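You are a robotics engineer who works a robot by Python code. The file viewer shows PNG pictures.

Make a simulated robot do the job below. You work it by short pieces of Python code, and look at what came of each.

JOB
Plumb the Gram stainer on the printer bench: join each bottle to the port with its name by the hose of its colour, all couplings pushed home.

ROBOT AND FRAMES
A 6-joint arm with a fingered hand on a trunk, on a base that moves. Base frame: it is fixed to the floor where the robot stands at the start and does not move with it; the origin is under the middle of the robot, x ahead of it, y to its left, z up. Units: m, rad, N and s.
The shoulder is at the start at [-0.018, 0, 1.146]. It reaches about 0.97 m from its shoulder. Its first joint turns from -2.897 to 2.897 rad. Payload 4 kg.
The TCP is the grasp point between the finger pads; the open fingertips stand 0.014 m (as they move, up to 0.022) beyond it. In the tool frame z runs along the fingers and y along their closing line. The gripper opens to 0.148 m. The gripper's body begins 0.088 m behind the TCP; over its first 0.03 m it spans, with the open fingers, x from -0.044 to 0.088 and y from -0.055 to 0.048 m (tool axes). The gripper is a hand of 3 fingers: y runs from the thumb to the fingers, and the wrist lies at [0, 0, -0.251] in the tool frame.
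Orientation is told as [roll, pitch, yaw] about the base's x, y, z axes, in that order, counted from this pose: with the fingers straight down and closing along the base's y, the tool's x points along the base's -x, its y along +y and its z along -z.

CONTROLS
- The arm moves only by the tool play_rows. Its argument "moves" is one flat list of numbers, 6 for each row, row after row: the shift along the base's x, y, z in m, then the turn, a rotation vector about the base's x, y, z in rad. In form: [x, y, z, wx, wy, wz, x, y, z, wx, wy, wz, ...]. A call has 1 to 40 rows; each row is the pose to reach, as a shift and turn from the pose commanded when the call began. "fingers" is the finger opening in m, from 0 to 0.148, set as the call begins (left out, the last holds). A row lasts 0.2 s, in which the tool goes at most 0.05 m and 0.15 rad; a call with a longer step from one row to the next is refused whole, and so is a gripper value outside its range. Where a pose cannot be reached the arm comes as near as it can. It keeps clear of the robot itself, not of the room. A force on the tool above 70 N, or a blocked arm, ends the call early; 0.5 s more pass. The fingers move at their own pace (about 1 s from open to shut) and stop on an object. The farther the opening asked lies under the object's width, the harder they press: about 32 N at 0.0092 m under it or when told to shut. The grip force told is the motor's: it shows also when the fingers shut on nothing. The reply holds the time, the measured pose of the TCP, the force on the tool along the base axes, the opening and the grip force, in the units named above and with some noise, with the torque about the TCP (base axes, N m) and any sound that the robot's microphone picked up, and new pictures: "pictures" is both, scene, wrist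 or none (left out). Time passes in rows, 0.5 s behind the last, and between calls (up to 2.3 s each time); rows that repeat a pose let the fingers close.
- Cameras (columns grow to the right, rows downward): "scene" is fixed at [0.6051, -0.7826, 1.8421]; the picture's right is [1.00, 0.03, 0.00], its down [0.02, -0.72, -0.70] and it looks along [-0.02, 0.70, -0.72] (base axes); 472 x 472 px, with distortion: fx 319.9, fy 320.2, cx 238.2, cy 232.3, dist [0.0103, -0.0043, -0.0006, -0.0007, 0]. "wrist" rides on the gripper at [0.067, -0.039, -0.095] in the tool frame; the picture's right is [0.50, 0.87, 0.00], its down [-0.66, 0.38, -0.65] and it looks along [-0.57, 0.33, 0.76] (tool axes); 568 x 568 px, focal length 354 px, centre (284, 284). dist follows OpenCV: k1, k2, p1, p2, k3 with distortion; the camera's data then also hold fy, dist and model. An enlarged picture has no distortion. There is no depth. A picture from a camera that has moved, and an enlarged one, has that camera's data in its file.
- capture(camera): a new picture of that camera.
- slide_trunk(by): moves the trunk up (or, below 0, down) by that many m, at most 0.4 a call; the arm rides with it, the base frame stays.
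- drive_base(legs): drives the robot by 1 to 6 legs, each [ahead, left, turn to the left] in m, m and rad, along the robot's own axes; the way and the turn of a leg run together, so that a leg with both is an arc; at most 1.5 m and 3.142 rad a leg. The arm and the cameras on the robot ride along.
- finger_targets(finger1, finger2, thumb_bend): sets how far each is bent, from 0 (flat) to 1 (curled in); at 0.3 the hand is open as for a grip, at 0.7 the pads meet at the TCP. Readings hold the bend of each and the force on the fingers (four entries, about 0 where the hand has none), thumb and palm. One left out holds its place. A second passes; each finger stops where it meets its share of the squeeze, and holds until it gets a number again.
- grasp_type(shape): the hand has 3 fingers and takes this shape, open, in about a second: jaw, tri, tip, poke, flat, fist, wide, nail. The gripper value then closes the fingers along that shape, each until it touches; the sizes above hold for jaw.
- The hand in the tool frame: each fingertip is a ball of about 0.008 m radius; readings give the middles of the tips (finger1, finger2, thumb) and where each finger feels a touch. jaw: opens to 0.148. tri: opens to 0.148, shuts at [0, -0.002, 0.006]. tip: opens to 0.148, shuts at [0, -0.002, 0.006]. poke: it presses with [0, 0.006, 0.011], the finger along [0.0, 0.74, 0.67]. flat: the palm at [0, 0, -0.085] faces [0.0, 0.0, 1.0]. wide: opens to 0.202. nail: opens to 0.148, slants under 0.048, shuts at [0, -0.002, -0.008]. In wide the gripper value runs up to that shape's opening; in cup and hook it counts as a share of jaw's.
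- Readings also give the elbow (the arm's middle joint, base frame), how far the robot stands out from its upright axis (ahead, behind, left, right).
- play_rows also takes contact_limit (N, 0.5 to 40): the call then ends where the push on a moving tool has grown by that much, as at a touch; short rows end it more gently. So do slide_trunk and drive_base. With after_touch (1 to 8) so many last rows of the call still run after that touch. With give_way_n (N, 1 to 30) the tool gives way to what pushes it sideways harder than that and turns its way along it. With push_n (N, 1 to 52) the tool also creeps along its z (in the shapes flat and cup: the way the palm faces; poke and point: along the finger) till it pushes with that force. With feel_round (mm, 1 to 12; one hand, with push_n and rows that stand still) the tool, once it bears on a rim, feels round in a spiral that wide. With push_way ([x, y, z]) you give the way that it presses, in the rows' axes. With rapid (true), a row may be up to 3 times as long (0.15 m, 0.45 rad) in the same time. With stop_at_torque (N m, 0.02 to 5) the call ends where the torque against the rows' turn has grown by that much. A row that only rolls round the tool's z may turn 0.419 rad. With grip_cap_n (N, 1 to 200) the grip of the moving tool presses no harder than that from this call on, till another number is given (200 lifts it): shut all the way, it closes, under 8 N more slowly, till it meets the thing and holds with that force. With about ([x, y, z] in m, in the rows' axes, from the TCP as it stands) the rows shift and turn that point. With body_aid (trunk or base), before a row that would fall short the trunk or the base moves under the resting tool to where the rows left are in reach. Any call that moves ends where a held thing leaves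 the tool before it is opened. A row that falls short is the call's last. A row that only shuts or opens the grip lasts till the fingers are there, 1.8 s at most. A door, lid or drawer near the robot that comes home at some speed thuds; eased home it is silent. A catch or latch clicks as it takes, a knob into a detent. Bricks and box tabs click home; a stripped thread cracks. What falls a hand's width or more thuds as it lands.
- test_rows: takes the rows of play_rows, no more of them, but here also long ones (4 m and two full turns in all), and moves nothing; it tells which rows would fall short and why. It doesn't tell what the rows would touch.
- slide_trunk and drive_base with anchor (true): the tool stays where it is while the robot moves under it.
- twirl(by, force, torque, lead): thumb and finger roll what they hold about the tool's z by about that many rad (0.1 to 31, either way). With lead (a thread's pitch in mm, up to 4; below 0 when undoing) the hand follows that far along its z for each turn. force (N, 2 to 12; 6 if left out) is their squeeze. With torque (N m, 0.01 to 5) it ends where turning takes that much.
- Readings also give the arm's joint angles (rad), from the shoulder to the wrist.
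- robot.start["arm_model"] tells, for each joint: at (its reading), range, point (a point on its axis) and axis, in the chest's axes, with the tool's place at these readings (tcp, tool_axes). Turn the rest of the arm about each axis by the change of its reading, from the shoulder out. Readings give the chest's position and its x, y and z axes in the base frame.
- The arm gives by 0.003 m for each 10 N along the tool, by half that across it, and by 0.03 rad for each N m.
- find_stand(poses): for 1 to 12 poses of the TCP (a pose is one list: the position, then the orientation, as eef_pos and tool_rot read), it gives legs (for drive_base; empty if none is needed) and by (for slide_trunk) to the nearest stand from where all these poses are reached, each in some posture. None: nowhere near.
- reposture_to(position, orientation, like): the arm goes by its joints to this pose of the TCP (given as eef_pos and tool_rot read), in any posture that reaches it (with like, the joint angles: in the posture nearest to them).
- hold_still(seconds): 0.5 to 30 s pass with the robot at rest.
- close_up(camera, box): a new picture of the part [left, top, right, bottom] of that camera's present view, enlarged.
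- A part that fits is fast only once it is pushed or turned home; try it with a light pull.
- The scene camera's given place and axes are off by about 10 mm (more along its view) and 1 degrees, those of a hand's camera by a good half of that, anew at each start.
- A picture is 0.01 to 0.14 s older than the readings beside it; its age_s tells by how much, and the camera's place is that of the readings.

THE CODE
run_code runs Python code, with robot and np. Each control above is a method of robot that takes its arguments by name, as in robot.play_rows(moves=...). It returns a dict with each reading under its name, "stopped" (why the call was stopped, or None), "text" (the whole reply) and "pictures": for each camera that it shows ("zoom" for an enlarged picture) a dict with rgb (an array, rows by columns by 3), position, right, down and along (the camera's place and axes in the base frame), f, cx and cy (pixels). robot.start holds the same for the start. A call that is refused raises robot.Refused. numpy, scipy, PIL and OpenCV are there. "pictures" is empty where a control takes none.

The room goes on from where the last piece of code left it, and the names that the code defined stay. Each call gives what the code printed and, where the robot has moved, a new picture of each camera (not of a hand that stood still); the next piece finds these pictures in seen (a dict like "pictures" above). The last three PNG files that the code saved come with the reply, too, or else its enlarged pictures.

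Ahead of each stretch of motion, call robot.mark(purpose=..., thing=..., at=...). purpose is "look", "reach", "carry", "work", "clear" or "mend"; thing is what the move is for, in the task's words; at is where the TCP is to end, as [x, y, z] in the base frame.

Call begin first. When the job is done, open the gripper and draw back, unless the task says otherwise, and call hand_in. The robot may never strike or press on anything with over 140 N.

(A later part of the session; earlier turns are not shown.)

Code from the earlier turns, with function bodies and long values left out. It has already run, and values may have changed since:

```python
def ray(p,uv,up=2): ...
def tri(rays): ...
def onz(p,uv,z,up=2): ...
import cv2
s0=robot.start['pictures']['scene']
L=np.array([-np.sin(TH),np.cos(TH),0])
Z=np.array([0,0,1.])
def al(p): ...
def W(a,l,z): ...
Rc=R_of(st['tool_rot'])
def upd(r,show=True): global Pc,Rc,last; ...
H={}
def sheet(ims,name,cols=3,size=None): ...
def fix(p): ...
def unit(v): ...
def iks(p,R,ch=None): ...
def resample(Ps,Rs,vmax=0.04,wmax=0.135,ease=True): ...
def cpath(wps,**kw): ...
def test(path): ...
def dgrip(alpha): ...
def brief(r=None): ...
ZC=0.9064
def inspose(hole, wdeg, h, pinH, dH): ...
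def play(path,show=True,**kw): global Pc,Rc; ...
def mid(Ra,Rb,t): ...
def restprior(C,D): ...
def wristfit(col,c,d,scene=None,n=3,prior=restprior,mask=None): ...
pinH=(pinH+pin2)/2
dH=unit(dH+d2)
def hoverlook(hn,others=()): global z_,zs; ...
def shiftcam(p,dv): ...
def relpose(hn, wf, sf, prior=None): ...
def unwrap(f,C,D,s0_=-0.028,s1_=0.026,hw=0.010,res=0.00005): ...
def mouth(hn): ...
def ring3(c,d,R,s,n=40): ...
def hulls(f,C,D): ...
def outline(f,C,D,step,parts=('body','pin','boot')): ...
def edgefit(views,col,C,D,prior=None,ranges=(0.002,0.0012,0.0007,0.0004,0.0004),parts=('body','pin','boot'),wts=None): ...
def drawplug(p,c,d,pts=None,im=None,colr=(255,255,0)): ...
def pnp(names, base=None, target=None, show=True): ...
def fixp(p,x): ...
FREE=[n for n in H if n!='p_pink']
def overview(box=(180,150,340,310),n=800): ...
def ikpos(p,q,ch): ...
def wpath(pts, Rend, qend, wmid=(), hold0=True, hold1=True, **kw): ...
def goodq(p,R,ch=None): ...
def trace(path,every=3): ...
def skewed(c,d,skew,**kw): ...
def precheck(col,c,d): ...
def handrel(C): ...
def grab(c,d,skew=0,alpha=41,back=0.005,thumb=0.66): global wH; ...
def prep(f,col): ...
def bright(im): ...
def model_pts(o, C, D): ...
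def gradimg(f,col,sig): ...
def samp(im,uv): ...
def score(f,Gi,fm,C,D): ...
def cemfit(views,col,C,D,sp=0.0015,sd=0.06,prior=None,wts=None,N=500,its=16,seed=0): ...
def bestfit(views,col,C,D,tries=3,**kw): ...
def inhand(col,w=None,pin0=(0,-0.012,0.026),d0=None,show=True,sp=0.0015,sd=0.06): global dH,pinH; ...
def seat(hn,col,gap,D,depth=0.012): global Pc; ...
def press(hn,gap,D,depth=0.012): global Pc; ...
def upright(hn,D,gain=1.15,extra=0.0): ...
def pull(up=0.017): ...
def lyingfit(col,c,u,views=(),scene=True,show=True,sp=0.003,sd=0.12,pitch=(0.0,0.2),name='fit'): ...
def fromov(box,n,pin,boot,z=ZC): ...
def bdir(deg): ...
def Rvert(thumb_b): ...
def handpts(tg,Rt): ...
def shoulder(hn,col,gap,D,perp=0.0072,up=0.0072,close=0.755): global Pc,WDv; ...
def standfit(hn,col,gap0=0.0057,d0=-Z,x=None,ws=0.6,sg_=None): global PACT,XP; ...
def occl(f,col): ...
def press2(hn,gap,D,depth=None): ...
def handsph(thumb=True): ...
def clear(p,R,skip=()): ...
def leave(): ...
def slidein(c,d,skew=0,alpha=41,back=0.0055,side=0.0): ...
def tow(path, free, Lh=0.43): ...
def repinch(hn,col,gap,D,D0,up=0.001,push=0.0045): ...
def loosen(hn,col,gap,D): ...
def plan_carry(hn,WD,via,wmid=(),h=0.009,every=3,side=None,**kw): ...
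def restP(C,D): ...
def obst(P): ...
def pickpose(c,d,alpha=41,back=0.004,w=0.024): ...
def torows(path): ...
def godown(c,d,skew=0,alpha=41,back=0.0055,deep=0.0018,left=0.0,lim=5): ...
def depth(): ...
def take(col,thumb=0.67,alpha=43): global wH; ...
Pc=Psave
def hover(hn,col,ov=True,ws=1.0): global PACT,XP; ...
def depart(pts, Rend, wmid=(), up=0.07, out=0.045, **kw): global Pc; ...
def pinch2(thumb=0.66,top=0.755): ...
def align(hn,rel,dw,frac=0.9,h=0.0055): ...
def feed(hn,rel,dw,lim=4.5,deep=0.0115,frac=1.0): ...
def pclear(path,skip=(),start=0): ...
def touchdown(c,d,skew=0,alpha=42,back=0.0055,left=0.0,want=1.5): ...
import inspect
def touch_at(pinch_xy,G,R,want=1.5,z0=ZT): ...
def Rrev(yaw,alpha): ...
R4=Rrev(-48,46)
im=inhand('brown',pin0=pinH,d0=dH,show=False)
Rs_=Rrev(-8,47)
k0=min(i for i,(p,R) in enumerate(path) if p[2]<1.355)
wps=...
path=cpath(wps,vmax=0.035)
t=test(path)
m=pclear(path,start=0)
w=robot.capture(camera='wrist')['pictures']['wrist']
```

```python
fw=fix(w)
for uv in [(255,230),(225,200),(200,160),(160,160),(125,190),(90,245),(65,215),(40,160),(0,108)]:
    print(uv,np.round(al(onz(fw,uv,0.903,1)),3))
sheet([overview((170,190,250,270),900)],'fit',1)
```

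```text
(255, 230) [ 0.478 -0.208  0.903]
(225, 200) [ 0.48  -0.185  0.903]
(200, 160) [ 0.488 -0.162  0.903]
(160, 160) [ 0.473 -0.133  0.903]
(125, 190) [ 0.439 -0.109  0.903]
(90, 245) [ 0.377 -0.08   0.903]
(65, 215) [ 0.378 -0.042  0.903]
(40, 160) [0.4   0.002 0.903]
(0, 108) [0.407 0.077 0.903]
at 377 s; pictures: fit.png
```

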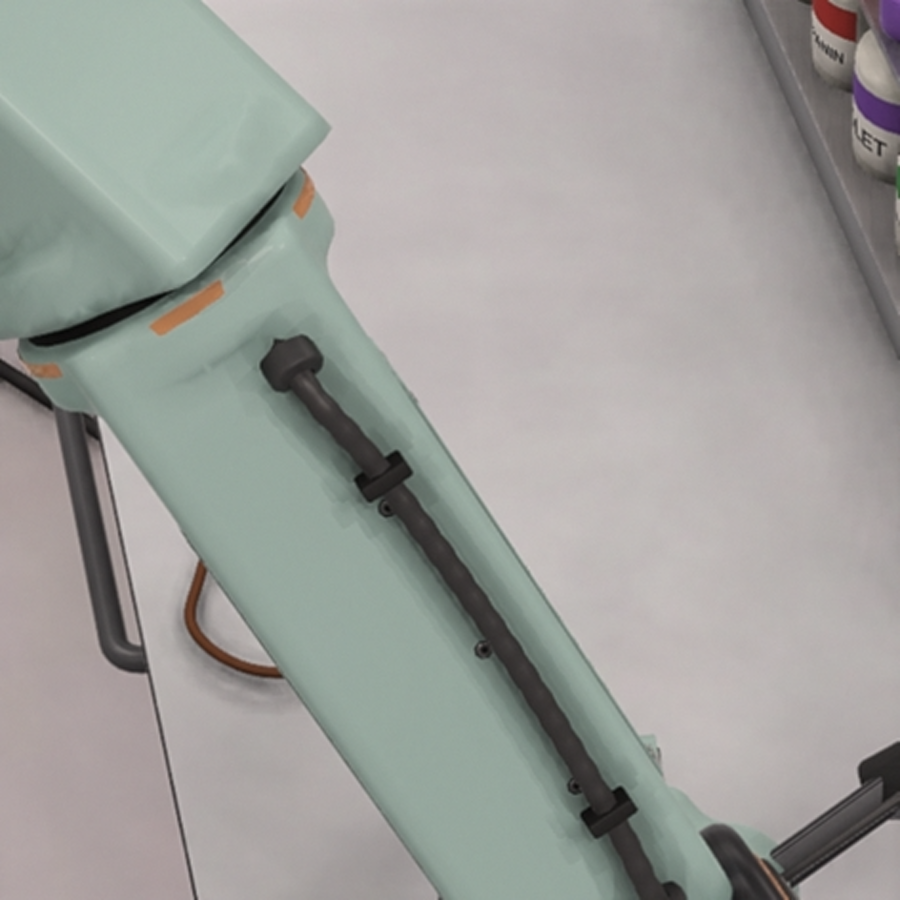

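```python
robot.mark(purpose='mend',thing='brown hose plug',at=W(0.505,-0.262,0.92).tolist())
r=play(cpath([(W(0.502,-0.259,0.928),Rc),(W(0.505,-0.262,0.9185),Rc)],vmax=0.008),contact_limit=2.0); brief()
r=upd(robot.finger_targets(finger1=0.63,finger2=0.63),False); brief()
robot.mark(purpose='reach',thing='brown hose plug',at=W(0.44,0.10,1.0).tolist())
Rn=Rrev(-12,47)
path=cpath([(Pc+Z*0.03-L*0.01,Rc),(W(0.49,-0.2,1.03),Rc),(W(0.44,0.02,1.04),Rn),(W(0.43,0.10,1.0),Rn)],vmax=0.045)
trace(path,3); t=test(path)
if 'every row' in t: r=play(path,fingers=0.024)
sheet([overview((160,160,340,340),900)],'fit',1)
```

```text
t 378.7 stop None pos [ 0.5601 -0.1009  0.9175] al [ 0.5052 -0.262   0.9175] rpy [-0.746, 0.002, -2.991] F [0.6, -0.3, 0.0] w 0.0119 gf 5.9
 bend [0.67, 0.67, 0.64] ff [6.1, 6.2, 0.0, 0.0, 0.0, 0.0] tq [0.0, 0.01, 0.02] 
 tips(grip) [[0.0129, 0.0065, 0.0059], [-0.0122, 0.0038, 0.0068], [0.0001, -0.0189, 0.006]]
 touch(grip) [[0.0079, 0.005, 0.0068], [-0.0054, 0.0044, 0.0066], None]
 bend [0.66, 0.64, 0.64] ff [1.2, 2.6, 0.0, 0.0, 0.0, 0.0] tq [0.0, 0.03, 0.01] 
 tips(grip) [[0.0145, 0.0069, 0.0071], [-0.0159, 0.0059, 0.0069], [0.0001, -0.0189, 0.006]]
 touch(grip) [[0.0094, 0.0101, 0.011], [-0.0121, 0.0093, 0.0148], None]
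  ['mean force: [0.07, 0.1, 1.97]']
0 [ 0.504 -0.264  0.939] wr [ 0.48 -0.43  1.12] [0.7  0.76 1.63 0.72 1.25 0.55] 
3 [ 0.486 -0.182  1.021] wr [ 0.46 -0.35  1.2 ] [0.61 0.47 1.87 0.77 1.23 0.63] 
6 [ 0.459 -0.064  1.036] wr [ 0.43 -0.23  1.22] [0.4  0.27 2.17 0.93 1.06 0.68] 
9 [0.436 0.055 1.018] wr [ 0.4  -0.11  1.2 ] [0.1  0.2  2.36 1.2  0.83 0.66] 
11 [0.43 0.1  1.  ] wr [ 0.39 -0.07  1.18] [-0.03  0.24  2.39  1.36  0.74  0.6 ] 
12 rows: every row is in reach
t 383.4 stop None pos [0.3835 0.2219 0.9987] al [0.432  0.0986 0.9987] rpy [-0.751, 0.0, -3.053] F [-0.3, -0.3, 0.6] w 0.0241 gf 0.1
at 383 s; pictures: scene, wrist, fit.png
```

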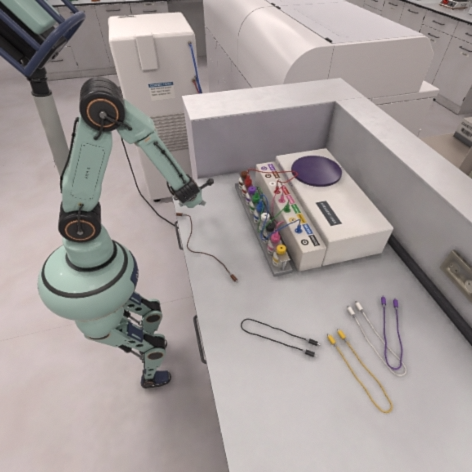

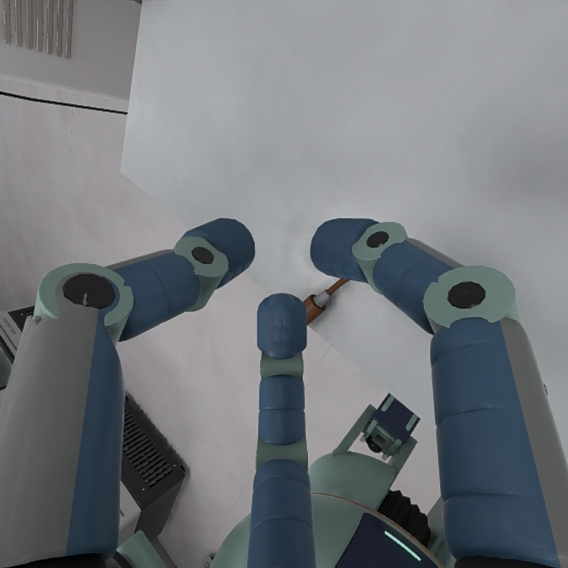

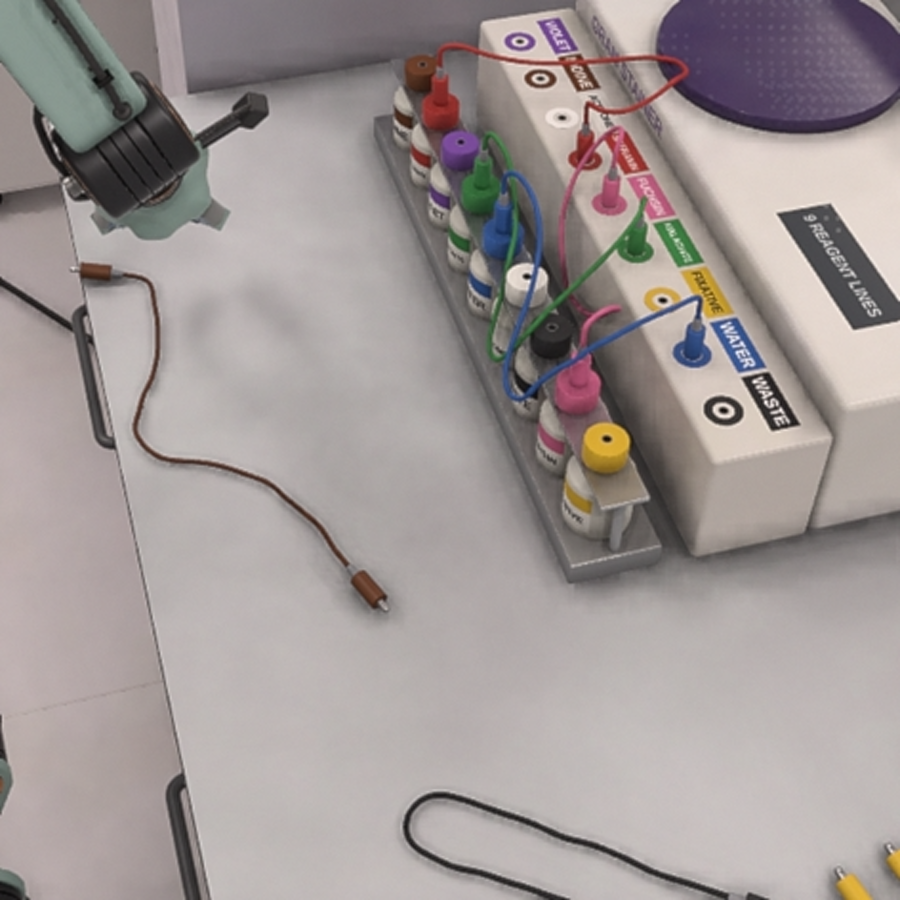

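```python
c,u=fromov((160,160,340,340),900,(70,269),(123,274)); c1,d1=lyingfit('brown',c,u,name='f1')
c,u=fromov((160,160,340,340),900,(386,610),(348,568)); c2,d2=lyingfit('brown',c,u,name='f2')
for cc,dd in ((c1,d1),(c2,d2)):
    for sk in (-30,-15,0,15,30):
        tg,Rt=skewed(cc,dd,sk,alpha=44,back=0.0055)
        qs=iks(tg,Rt); print(sk,np.round(al(tg),3),[np.round(q[[0,1,3,4,5,6]],2).tolist() for q in qs],clear(tg,Rt)[:2])
tg,Rt=inspose(H['b_brown'],-20,0.009,np.array([0,-0.012,0.026]),dgrip(42)); print(np.round(goodq(tg,Rt),2))
print([ (j['range']) for j in robot.start['arm_model']['joints']] if 'joints' in robot.start['arm_model'] else robot.start['arm_model'].keys())
```

```text
brown c [0.3136 0.2248 0.9068] al [0.3661 0.122  0.9068] yaw 178.5 pitch -2.8 scores [59.8, 59.8, 59.8] spread 0.1
brown c [ 0.5612 -0.0987  0.9065] al [ 0.5069 -0.2603  0.9065] yaw -52.3 pitch -0.5 scores [53.0, 53.0, 52.9] spread 0.0
-30 [0.372 0.121 0.92 ] [[-0.13, 0.64, 2.04, 0.77, 1.07, 0.34], [-0.13, 0.64, 2.04, -2.37, -1.07, -2.8]] [(127, 'b_blue', [0.0, 0.0, -0.25]), (131, 'b_blue_cap', [0.0, 0.0, -0.25])]
-15 [0.372 0.121 0.92 ] [[-0.2, 0.69, 1.9, 0.59, 1.18, 0.35], [-0.2, 0.69, 1.9, -2.55, -1.18, -2.8]] [(97, 'b_green', [0.0, 0.0, -0.25]), (100, 'b_blue', [0.0, 0.0, -0.25])]
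0 [0.371 0.12  0.92 ] [[-0.28, 0.74, 1.79, 0.43, 1.29, 0.31], [-0.28, 0.74, 1.79, -2.71, -1.29, -2.83]] [(77, 'b_green', [0.0, 0.0, -0.25]), (86, 'b_green_cap', [0.0, 0.0, -0.25])]
15 [0.371 0.12  0.92 ] [[-0.36, 0.78, 1.69, 0.29, 1.38, 0.25], [-0.36, 0.78, 1.69, -2.85, -1.38, -2.89]] [(73, 'b_red', [0.0, 0.0, -0.25]), (78, 'b_violet_cap', [0.0, 0.0, -0.25])]
30 [0.371 0.119 0.92 ] [[-0.44, 0.81, 1.63, 0.15, 1.44, 0.17], [-0.44, 0.81, 1.63, -2.99, -1.44, -2.97]] [(69, 'b_red', [0.0, 0.0, -0.25]), (79, 'b_red_cap', [0.0, 0.0, -0.25])]
-30 [ 0.504 -0.256  0.92 ] [[-0.01, 0.66, 1.92, -1.06, 0.97, -0.54], [-0.01, 0.66, 1.92, 2.09, -0.97, 2.6]] [(67, 'base', [-0.06, 0.03, -0.04]), (82, 'plate', [-0.06, 0.03, -0.04])]
-15 [ 0.504 -0.256  0.92 ] [[-0.01, 0.6, 2.09, -1.34, 0.84, -0.47], [-0.01, 0.6, 2.09, 1.8, -0.84, 2.67]] [(79, 'base', [-0.06, 0.03, -0.04]), (94, 'plate', [-0.06, 0.03, -0.04])]
0 [ 0.505 -0.256  0.92 ] [[0.02, 0.55, 2.24, -1.71, 0.75, -0.33], [0.02, 0.55, 2.24, 1.43, -0.75, 2.81]] [(94, 'base', [-0.06, 0.03, -0.04]), (109, 'plate', [-0.06, 0.03, -0.04])]
15 [ 0.506 -0.255  0.92 ] [[0.08, 0.52, 2.36, -2.16, 0.71, -0.17], [0.08, 0.52, 2.36, 0.99, -0.71, 2.97]] [(112, 'base', [-0.05, 0.03, -0.03]), (127, 'plate', [-0.06, 0.03, -0.04])]
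30 [ 0.506 -0.255  0.92 ] [[0.19, 0.5, 2.45, -2.63, 0.73, -0.03], [0.19, 0.5, 2.45, 0.51, -0.73, 3.11]] [(114, 'base', [0.0, -0.02, 0.01]), (127, 'plate', [0.0, -0.04, -0.01])]
[-0.67  0.62  0.    1.52 -1.06  0.78  1.74]
dict_keys(['at', 'range', 'point', 'axis', 'slides', 'tcp', 'tool_axes'])
at 383 s; pictures: f1.png, f2.png
```

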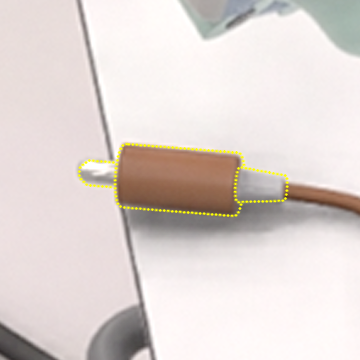

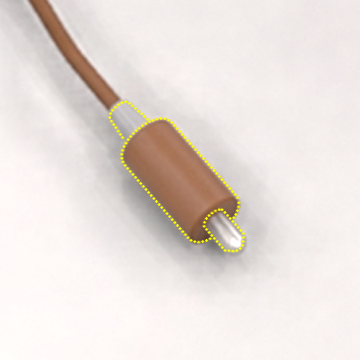

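```python
c,d=c1,unit([d1[0],d1[1],0])
tg,Rt=skewed(c,d,0,alpha=44,back=0.0055); qe=goodq(tg+Z*0.018,Rt)
robot.mark(purpose='reach',thing='brown hose plug',at=tg.tolist())
path=cpath([(W(0.40,0.115,1.0),mid(Rc,Rt,0.7)),(tg+Z*0.05,Rt),(tg+Z*0.018,Rt)],vmax=0.03)
trace(path,3); t=test(path); m=pclear(path)
if 'every row' in t and m>15: r=play(path,fingers=0.024); brief()
C,D=precheck('brown',c,d)
```

```text
0 [0.428 0.101 1.   ] wr [ 0.4  -0.07  1.18] [-0.03  0.25  2.36  1.29  0.77  0.61] 
3 [0.416 0.107 0.999] wr [ 0.46 -0.06  1.18] [-0.04  0.35  2.18  0.96  0.97  0.61] 
6 [0.403 0.112 0.996] wr [ 0.51 -0.03  1.17] [-0.11  0.45  2.01  0.71  1.15  0.55] 
9 [0.385 0.118 0.985] wr [0.54 0.03 1.16] [-0.22  0.55  1.87  0.51  1.29  0.44] 
12 [0.371 0.12  0.938] wr [0.54 0.06 1.11] [-0.29  0.67  1.83  0.42  1.27  0.34] 
13 rows: every row is in reach
least room [((97, 'b_green', [0.0, 0.0, -0.25]), 12), ((102, 'b_green', [0.0, 0.0, -0.25]), 11), ((114, 'b_green', [0.0, 0.0, -0.25]), 10)]
t 386.5 stop None pos [0.3192 0.2235 0.9367] al [0.371  0.1191 0.9367] rpy [-0.804, 0.001, -1.6] F [0.4, -0.3, -0.6] w 0.0241 gf 0.0
 bend [0.64, 0.63, 0.64] ff [0.0, 0.0, 0.1, 0.0, 0.0, 0.0] tq [-0.01, 0.03, -0.04] 
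 tips(grip) [[0.017, 0.0099, 0.0062], [-0.0179, 0.0101, 0.0066], [0.0008, -0.0198, 0.0057]]
brown c [0.314  0.2225 0.9085] al [0.3657 0.1197 0.9085] yaw -178.8 pitch -7.3 scores [93.5, 93.5, 93.5] spread 0.0
at 386 s; pictures: scene, wrist, fit.png
```

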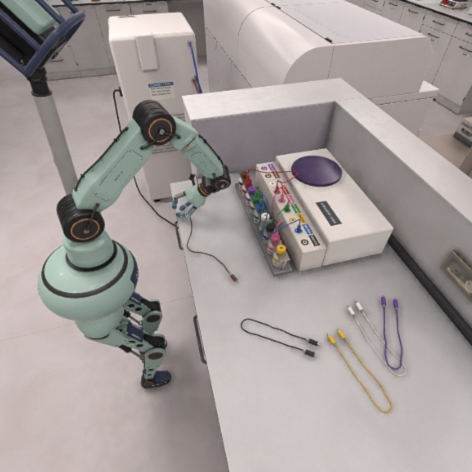

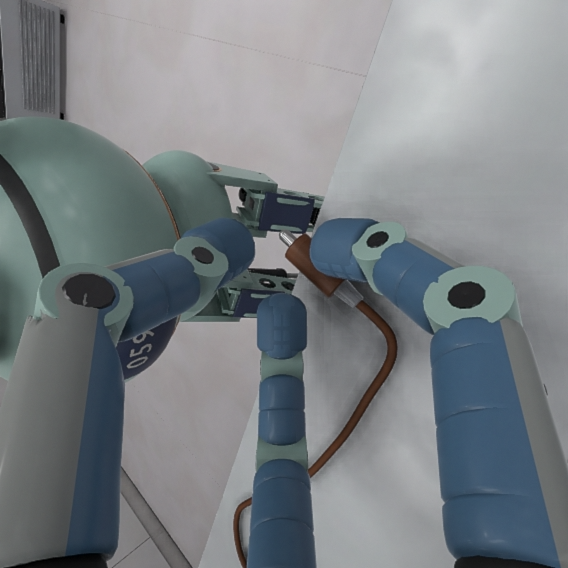

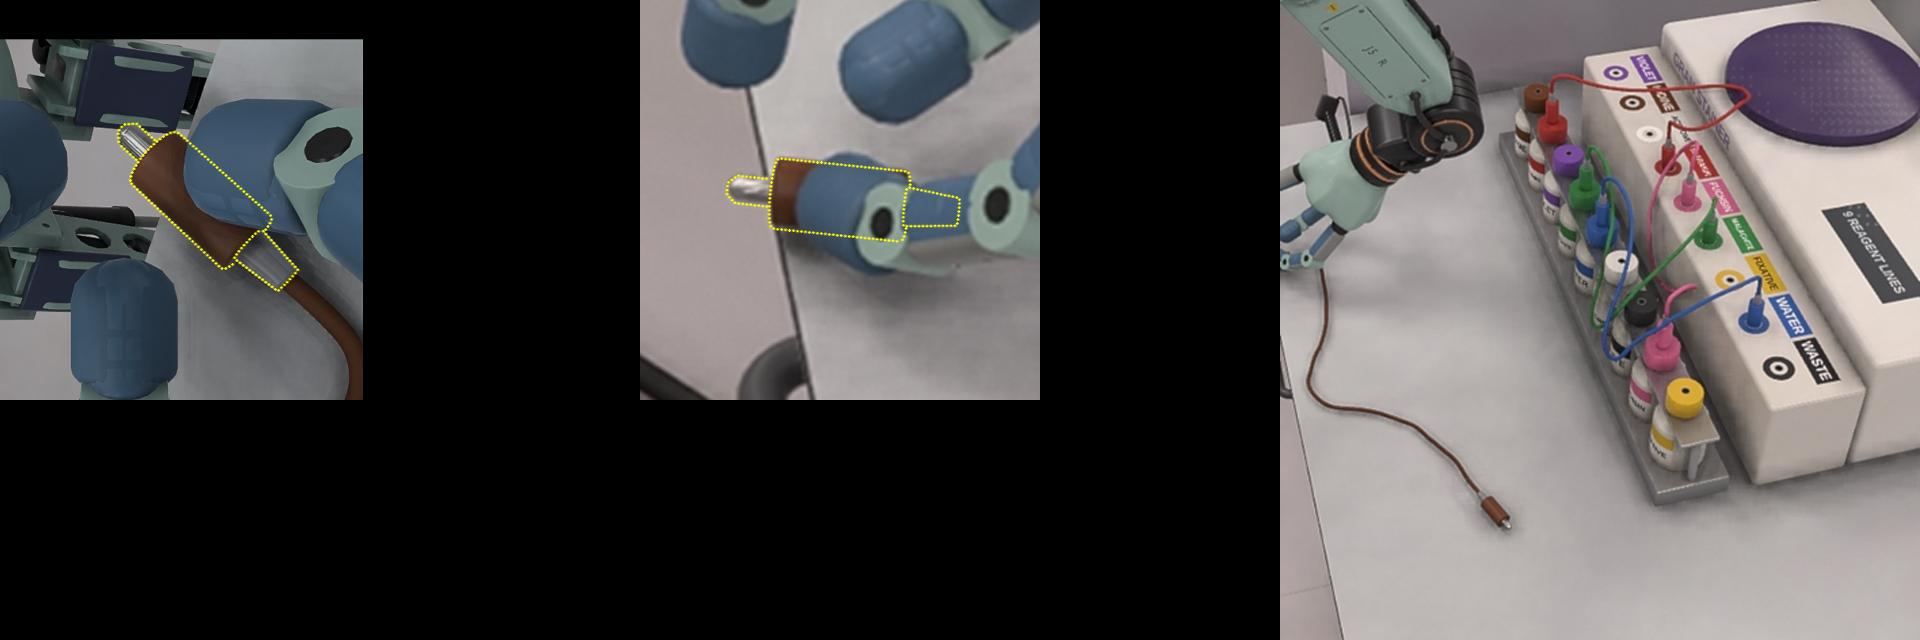

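```python
w_=robot.close_up(camera='wrist',box=[194,190,394,390])['pictures']['zoom']
C2,D2=lyingfit('brown',C,D,[w_],scene=False,show=False,pitch=(0.0,0.03))
c=np.array([*(0.5*(C+C2))[:2],ZC]); d=unit([*(D+D2)[:2],0])
ok=touchdown(c,d,0,44); print(ok); brief()
if ok: ok=take('brown',thumb=0.665,alpha=44)
```

```text
brown c [0.3142 0.2225 0.9085] al [0.366  0.1196 0.9085] yaw -176.8 pitch -3.8 scores [51.5, 51.5, 51.5] spread 0.0
cmd-cam [0.2 1.2 0.9] cmd-eef [-0.6  1.1  1.4]
down by [  0.7  -0.8 -20.1]
t 388.3 stop stopped in row 5: the force on the tool changed by as much as was asked; the commanded pose now lies on the row's line, as far along as the tool got pos [0.32   0.2239 0.9184] al [0.3719 0.1193 0.9184] rpy [-0.804, 0.0, -1.538] F [-0.4, 0.6, 4.1] w 0.0233 gf 0.0
 ff [1.9, 1.6, 0.0, 0.0, 0.0, 0.0] left [-0.7 -0.  -0.4]
True
 bend [0.64, 0.64, 0.64] ff [1.9, 1.6, 0.0, 0.0, 0.0, 0.0] tq [0.0, 0.02, 0.02] 
 tips(grip) [[0.0173, 0.0092, 0.0062], [-0.0172, 0.0097, 0.0061], [0.0008, -0.0198, 0.0057]]
 touch(grip) [[0.0154, 0.0132, 0.0141], [-0.0141, 0.0131, 0.0142], None]
  ["stopped in row 5: the force on the tool changed by as much as was asked; the commanded pose now lies on the row's line, as far along as the tool got"]
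step 1 [2.8, 3.7] [0.0136, -0.0123]
t 390.1 stop None pos [0.3196 0.2229 0.9188] al [0.3712 0.1184 0.9188] rpy [-0.803, -0.001, -1.541] F [-0.5, 0.4, 0.7] w 0.0073 gf 6.7
 bend [0.67, 0.67, 0.66] ff [6.5, 6.3, 0.0, 0.0, 0.3, 0.0] tq [0.01, 0.0, 0.03] 
 tips(grip) [[0.0123, 0.003, 0.0061], [-0.0132, 0.0041, 0.0054], [0.0003, -0.0151, 0.007]]
 touch(grip) [[0.0071, 0.0035, 0.0069], [-0.0067, 0.0033, 0.0074], None]
  ['mean force: [-0.04, 0.13, 0.46]']
in hand: pin [-0.0001 -0.0159  0.025 ] d [-0.0105 -0.7588  0.6512] alpha 49.4 scores [46.3, 46.3, 46.3] spread 0.0
tips above the axis (mm) [2.  1.8] from the rear [6.1 5.1]
at 390 s; pictures: scene, wrist, fit.png
```

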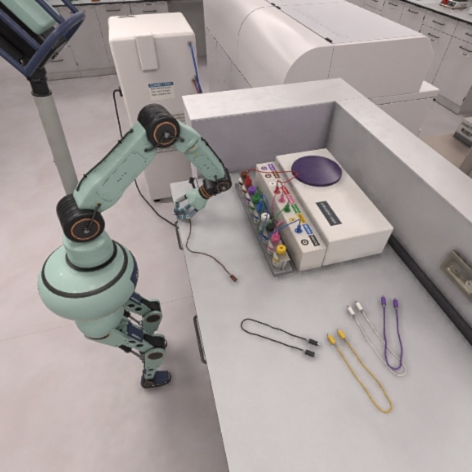

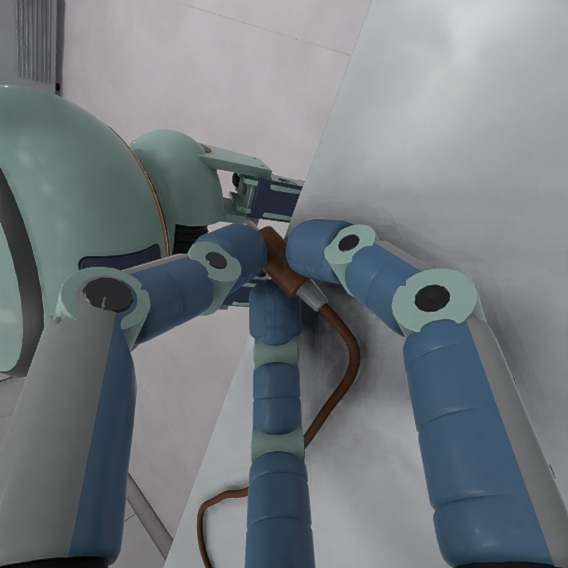

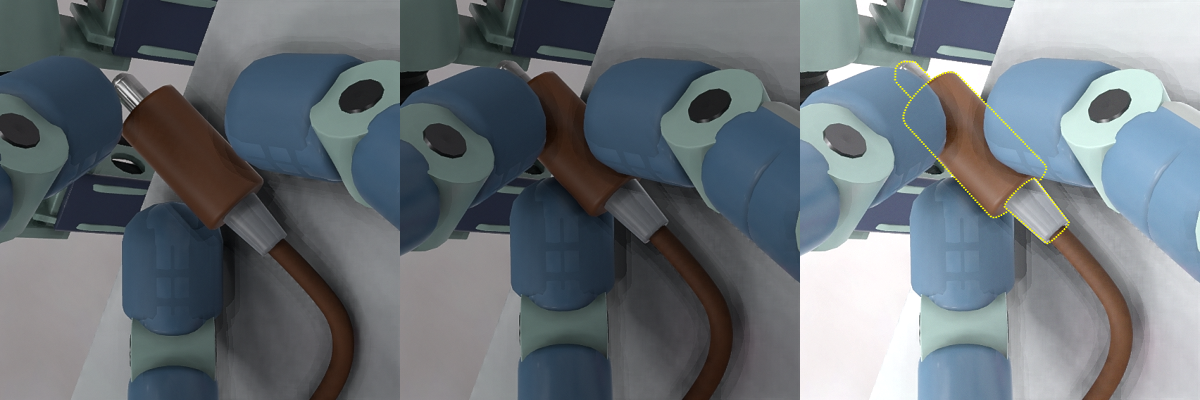

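```python
hn='b_brown'; col='brown'
tg,Rt,path=plan_carry(hn,-20,[W(0.40,0.14,1.08),W(0.44,0.20,1.20),W(0.60,0.21,1.15)],h=0.008,vmax=0.035)
t=test(path); m=pclear(path,start=1)
print([np.round(al(f),3).tolist() for f in tow(path,c2-d2*0.025)][::3], np.round(al(tow(path,c2-d2*0.025)[-1]),3))
print(clear(tg-Z*0.02,Rt))
sheet([overview(n=300)],'fit',1)
```

```text
goal [-0.7   0.62  1.59 -1.3   0.81  1.98]
0 [0.372 0.119 0.922] wr [0.55 0.07 1.1 ] [-0.3   0.71  1.79  0.39  1.26  0.31] 
3 [0.38  0.125 1.002] wr [0.52 0.09 1.21] [-0.36  0.45  1.87  0.32  1.24  0.38] 
6 [0.403 0.146 1.086] wr [0.46 0.15 1.33] [-0.54  0.21  1.86  0.07  1.17  0.62] 
9 [0.428 0.179 1.157] wr [0.39 0.19 1.41] [-0.74  0.07  1.84 -0.24  1.09  0.94] 
12 [0.496 0.203 1.181] wr [0.37 0.23 1.4 ] [-0.84  0.12  1.81 -0.67  0.98  1.36] 
15 [0.59  0.209 1.148] wr [0.43 0.26 1.33] [-0.78  0.32  1.71 -1.    0.89  1.69] 
18 [0.663 0.211 1.081] wr [0.48 0.27 1.24] [-0.71  0.54  1.62 -1.27  0.81  1.95] 
20 [0.671 0.211 1.042] wr [0.49 0.27 1.21] [-0.7   0.62  1.59 -1.3   0.81  1.98] 
21 rows: every row is in reach
least room [((11, 'b_brown_cap', [0.0, -0.02, 0.01]), 20), ((22, 'b_brown_cap', [0.0, -0.03, 0.0]), 19), ((43, 'wall', [0.0, 0.0, -0.25]), 18)]
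[[0.498, -0.237, 0.907], [0.498, -0.237, 0.907], [0.492, -0.208, 0.907], [0.478, -0.112, 0.907], [0.478, -0.047, 0.907], [0.478, -0.046, 0.907], [0.478, -0.046, 0.907]] [ 0.478 -0.046  0.907]
[(-8, 'b_brown_cap', [0.0, -0.02, 0.01]), (10, 'plate', [0.0, -0.03, 0.0]), (14, 'b_red', [-0.03, 0.02, -0.01])]
at 390 s; pictures: scene, wrist, fit.png
```

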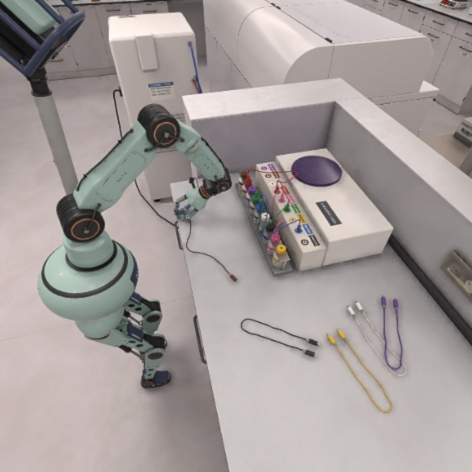

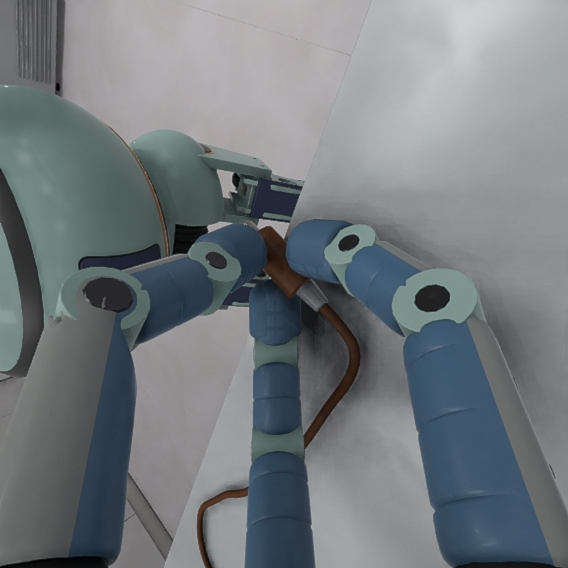

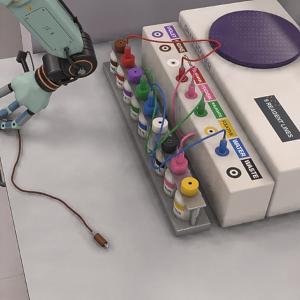

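```python
print(FREE)
robot.mark(purpose='carry',thing='brown hose plug to the iodine bottle',at=tg.tolist())
r=play(path); brief(); OTHER=['red']
rel,dw=hover(hn,col); depth()
```

```text
['b_brown', 'p_violet', 'p_brown', 'b_violet', 'p_white', 'b_white', 'b_black', 'p_yellow', 'b_yellow', 'p_black']
t 394.8 stop None pos [0.5761 0.3999 1.0405] al [0.6686 0.2117 1.0405] rpy [0.862, 0.005, -1.621] F [-0.3, 0.5, -0.7] w 0.0071 gf 7.1
 bend [0.67, 0.67, 0.65] ff [6.5, 6.2, 0.0, 0.1, 0.0, 0.0] tq [0.02, -0.04, 0.01] 
 tips(grip) [[0.0123, 0.003, 0.0061], [-0.0125, 0.0039, 0.0064], [0.0008, -0.0145, 0.0052]]
 touch(grip) [[0.007, 0.0044, 0.007], [-0.0066, 0.0042, 0.0075], None]
in hand: pin [-0.0003 -0.016   0.0255] d [ 0.0094 -0.7757  0.631 ] alpha 50.9 scores [50.1, 50.0, 50.0] spread 0.2
pnp [('b_brown', 12, [-1.0, 0.0]), ('b_violet', 11, [-1.2, 1.1])] shift [0.2 0.5 0.5] res 0.7
wrist only: pin-hole mm [-0.7 -0.6  9.6] lean [ 1.4 -1. ] actual-cmd [-1.2 -0.4 -0.7]
both views: pin-hole mm [-2.   0.3 10.2] lean [0.3 0.1] [74.1, 74.1]
tips above the axis (mm) [3.1 2.3] from the rear [6.  5.3]
at 395 s; pictures: scene, wrist, fit.png
```

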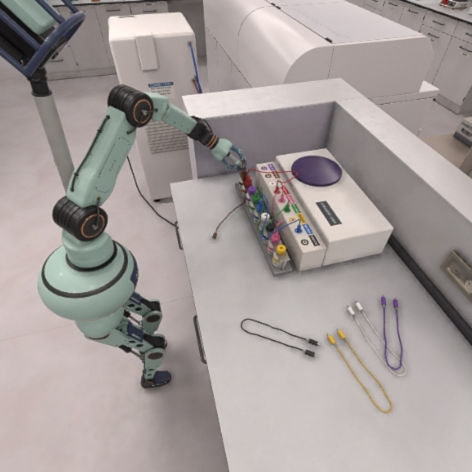

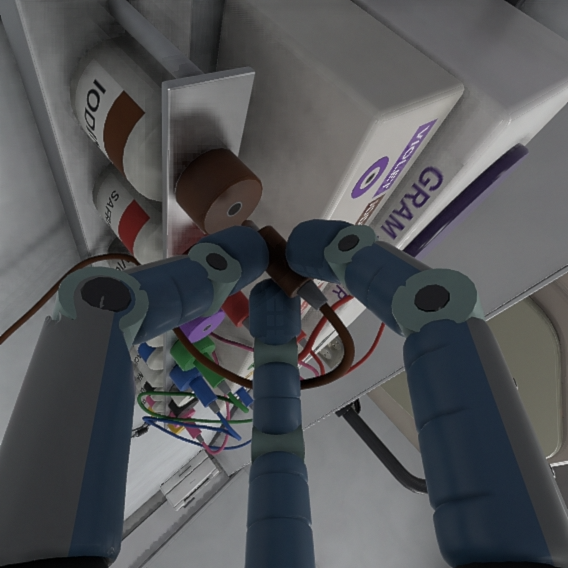

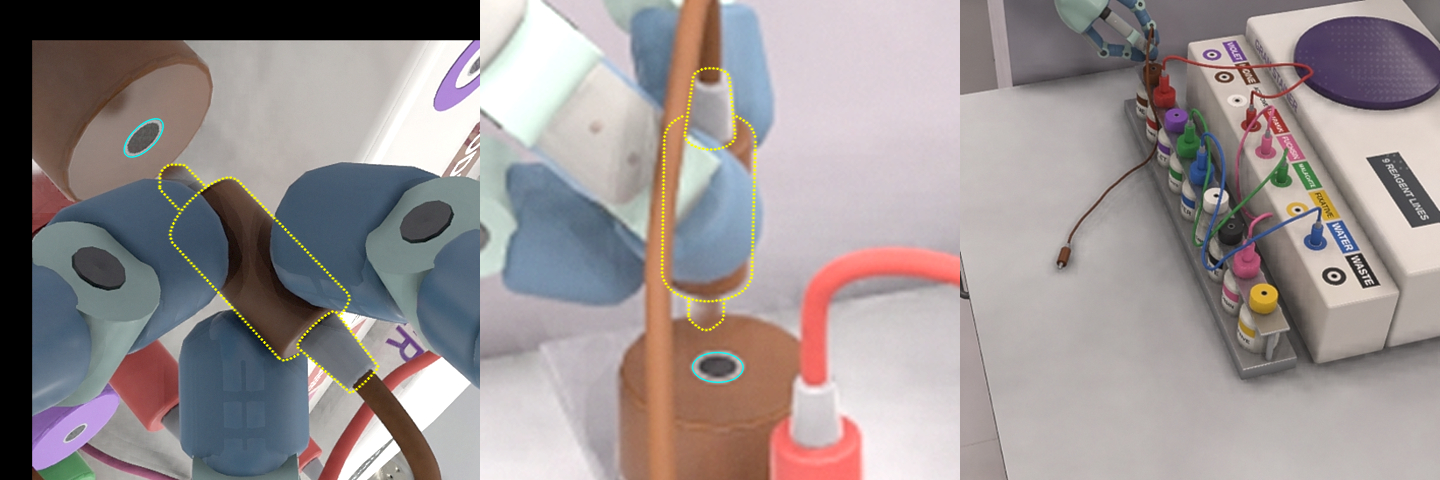

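```python
robot.mark(purpose='work',thing='brown plug into the iodine bottle',at=(Pc-Z*0.012).tolist())
r=align(hn,rel,dw); rel,dw=hover(hn,col)
```

```text
in hand: pin [-0.0002 -0.016   0.0255] d [ 0.0055 -0.7744  0.6327] alpha 50.8 scores [50.5, 50.5, 50.5] spread 0.0
pnp [('b_brown', 10, [-1.4, 0.4]), ('b_violet', 13, [-1.1, 0.0])] shift [ 1.  -0.   0.2] res 1.2
wrist only: pin-hole mm [ 1.  -0.6  5.7] lean [ 0.8 -0.8] actual-cmd [-1.5 -0.   0. ]
both views: pin-hole mm [-0.   0.2  6.1] lean [ 0.6 -0.4] [81.9, 81.9]
at 395 s; pictures: scene, wrist, fit.png
```

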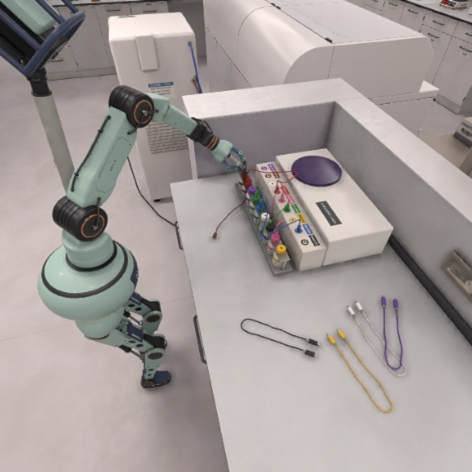

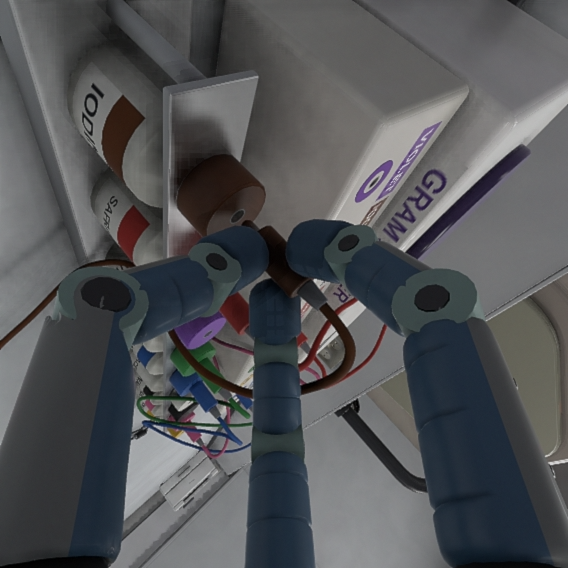

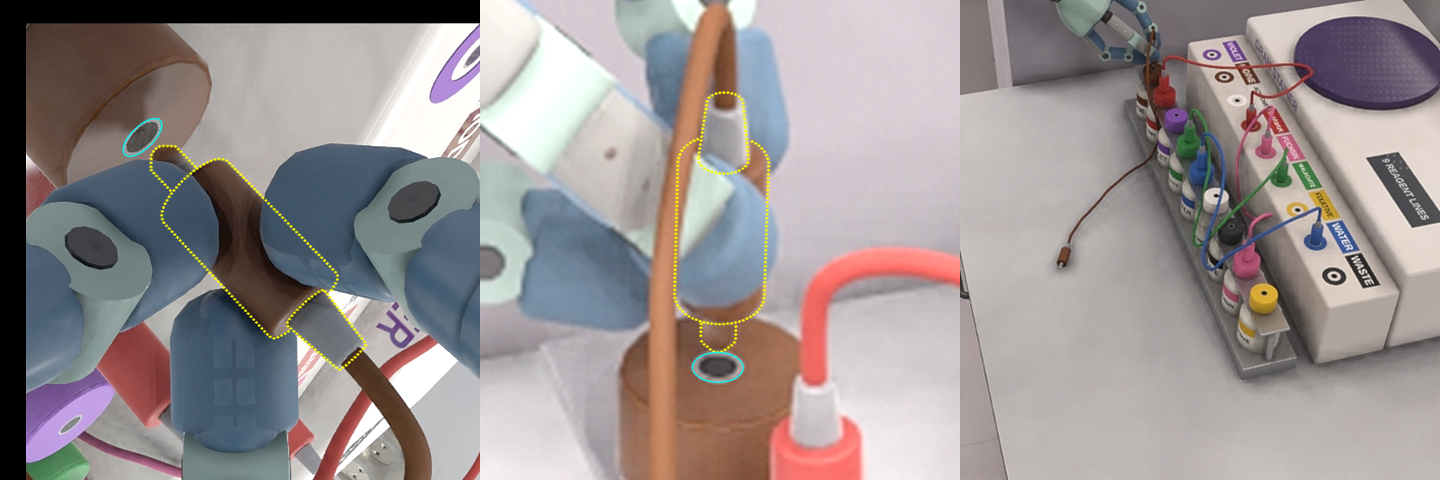

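```python
base=feed(hn,rel,dw,frac=0.8,lim=4.5); brief(); gap,D=standfit(hn,col)
```

```text
fed: ball centre 0.0 mm below the mouth F [-0.5, -0.1, 1.2] ff [7.3, 7.0, 0.0, 0.0, 0.0, 0.0] stop stopped in row 7: the force on the tool changed by None
 bend [0.67, 0.67, 0.65] ff [7.3, 7.0, 0.0, 0.0, 0.0, 0.0] tq [0.03, -0.01, -0.01] 
 tips(grip) [[0.0122, 0.0042, 0.0073], [-0.0125, 0.0039, 0.0064], [0.0008, -0.0145, 0.0052]]
 touch(grip) [[0.0073, 0.0043, 0.0075], [-0.0067, 0.0052, 0.0075], None]
  ["stopped in row 7: the force on the tool changed by as much as was asked; the commanded pose now lies on the row's line, as far along as the tool got"]
pnp [('b_violet', 13, [1.0, -1.5])] shift [-0.   0.1 -0.3] res 0.4
gap 5.5 mm lean deg (x,y) [2.  0.4] axis off [ 0.5 -0.4 -0. ] scores [64.9, 64.9] actual-cmd [ 1.   0.4 -1.8]
at 397 s; pictures: scene, wrist, fit.png
```

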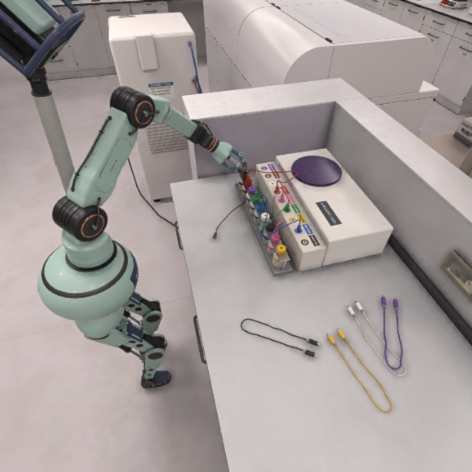

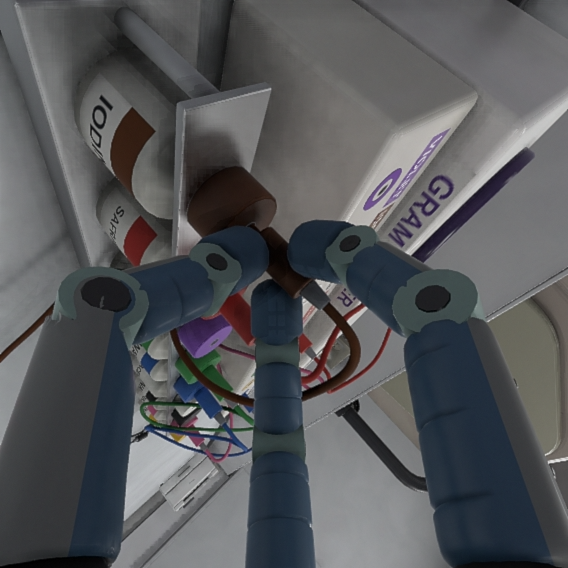

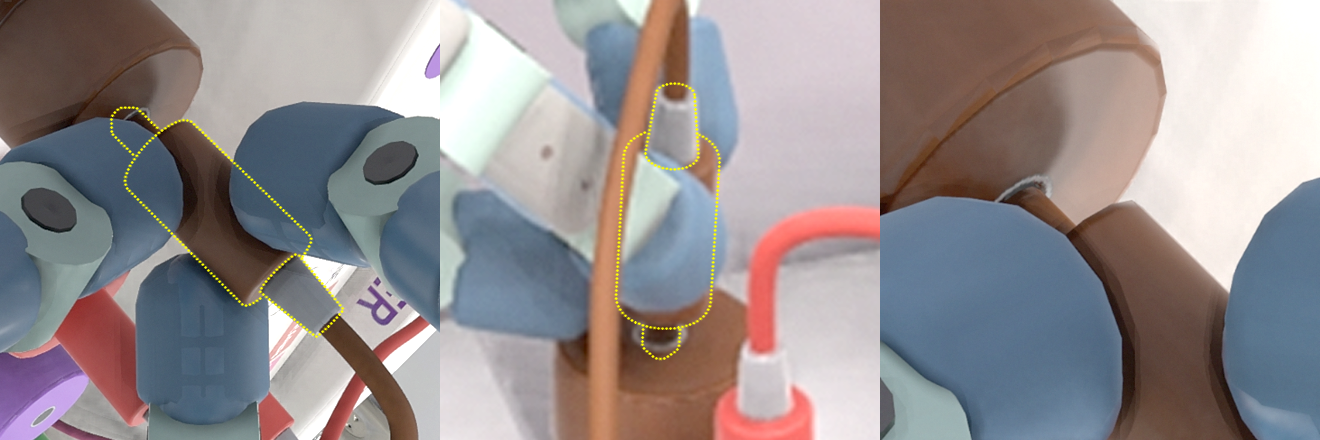

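```python
good,gap,D=loosen(hn,col,gap,D); print(good)
```

```text
loose: F [0.3, 0.1, 0.2] ff [0.1, 0.0]
pnp [('b_violet', 13, [0.4, -0.5])] shift [-0.   0.  -0.1] res 0.2
gap 6.1 mm lean deg (x,y) [ 6.  -0.6] axis off [ 0.2  0.4 -0. ] scores [77.2, 77.2] actual-cmd [ 1.4  1.  -1.2]
True
at 398 s; pictures: scene, wrist, fit.png
```

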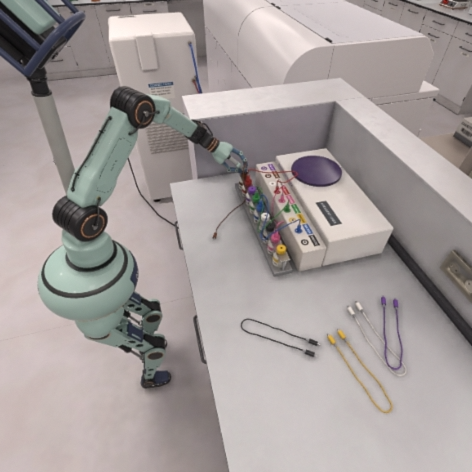

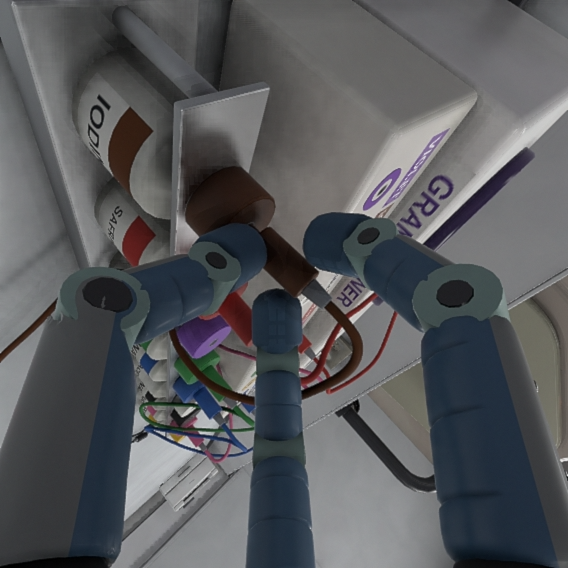

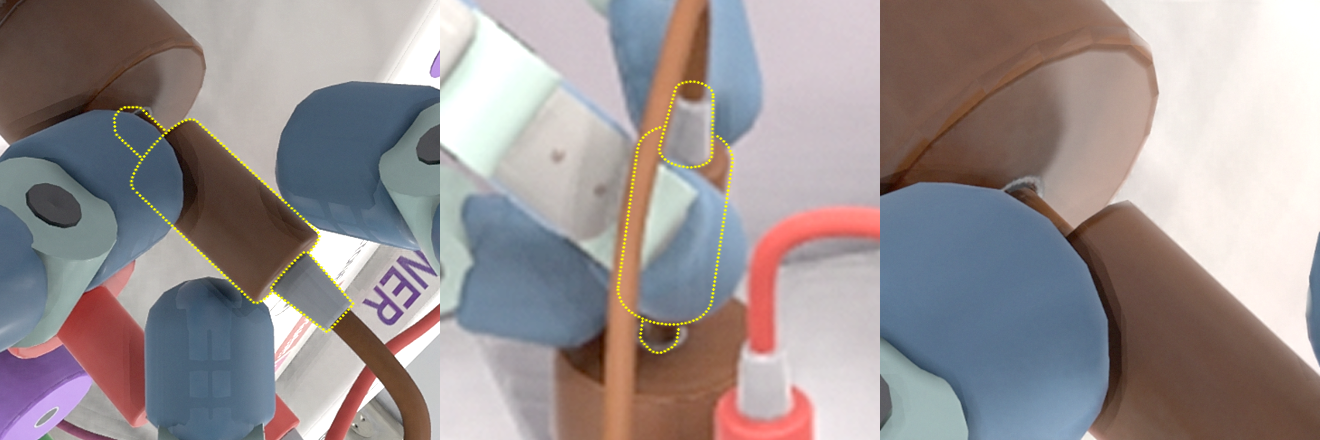

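```python
gap,D=shoulder(hn,col,gap,D)
```

```text
on the shoulder: F [0.6, -0.2, 2.7] ff [6.5, 6.5] [[0.0096, 0.0031, 0.004], [-0.01, 0.0037, 0.0035]]
pnp [('p_violet', 20, [-2.3, 0.5]), ('b_violet', 12, [-1.0, 0.6])] shift [0.5 0.1 0.5] res 0.7
gap 6.3 mm lean deg (x,y) [3.8 1. ] axis off [ 0.3 -0.3 -0. ] scores [54.5, 54.3] actual-cmd [ 1.1 -0.1 -0.4]
at 400 s; pictures: scene, wrist, fit.png
```

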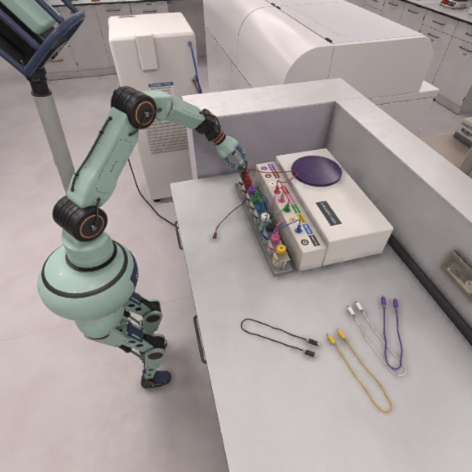

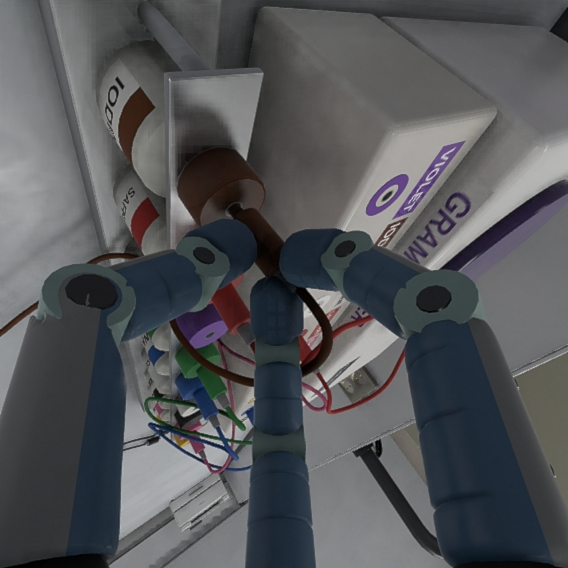

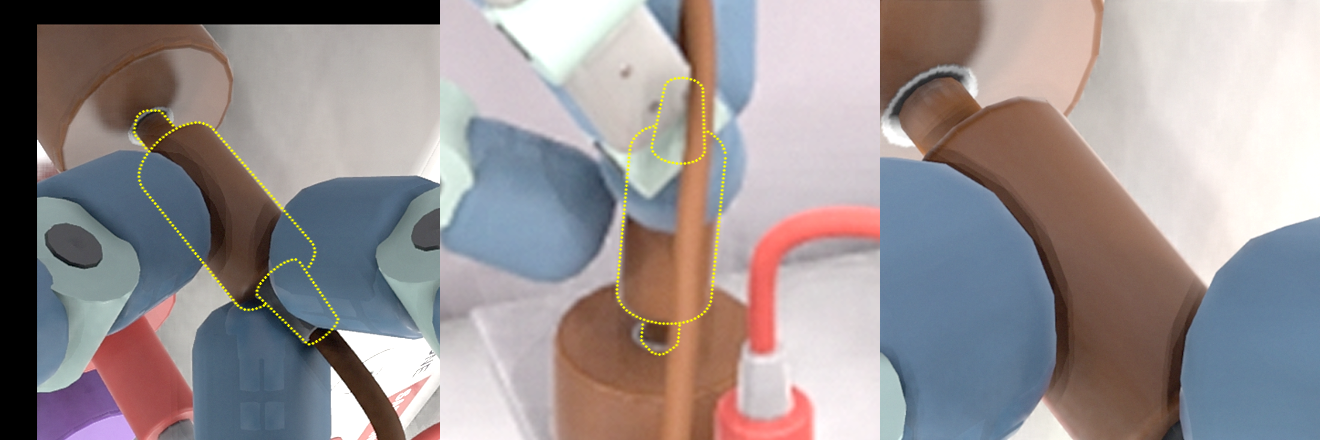

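```python
ok=press2(hn,gap,D,depth=0.0168); print(ok)
if ok:
    pull(0.016); zc,za=mouth(hn); sheet([bright(zc['rgb']),bright(za['rgb']),overview((160,160,340,340),760)],'home2',3,600)
```

```text
OFF [-0.0001  0.0014  0.0087]
pressed: F [-1.4, -1.4, 14.4] ff [10.5, 12.0] heard snap None
True
pull: F [-1.0, 1.0, 0.6] ff [3.6, 3.3] None
at 403 s; pictures: scene, wrist, home.png, home2.png
```

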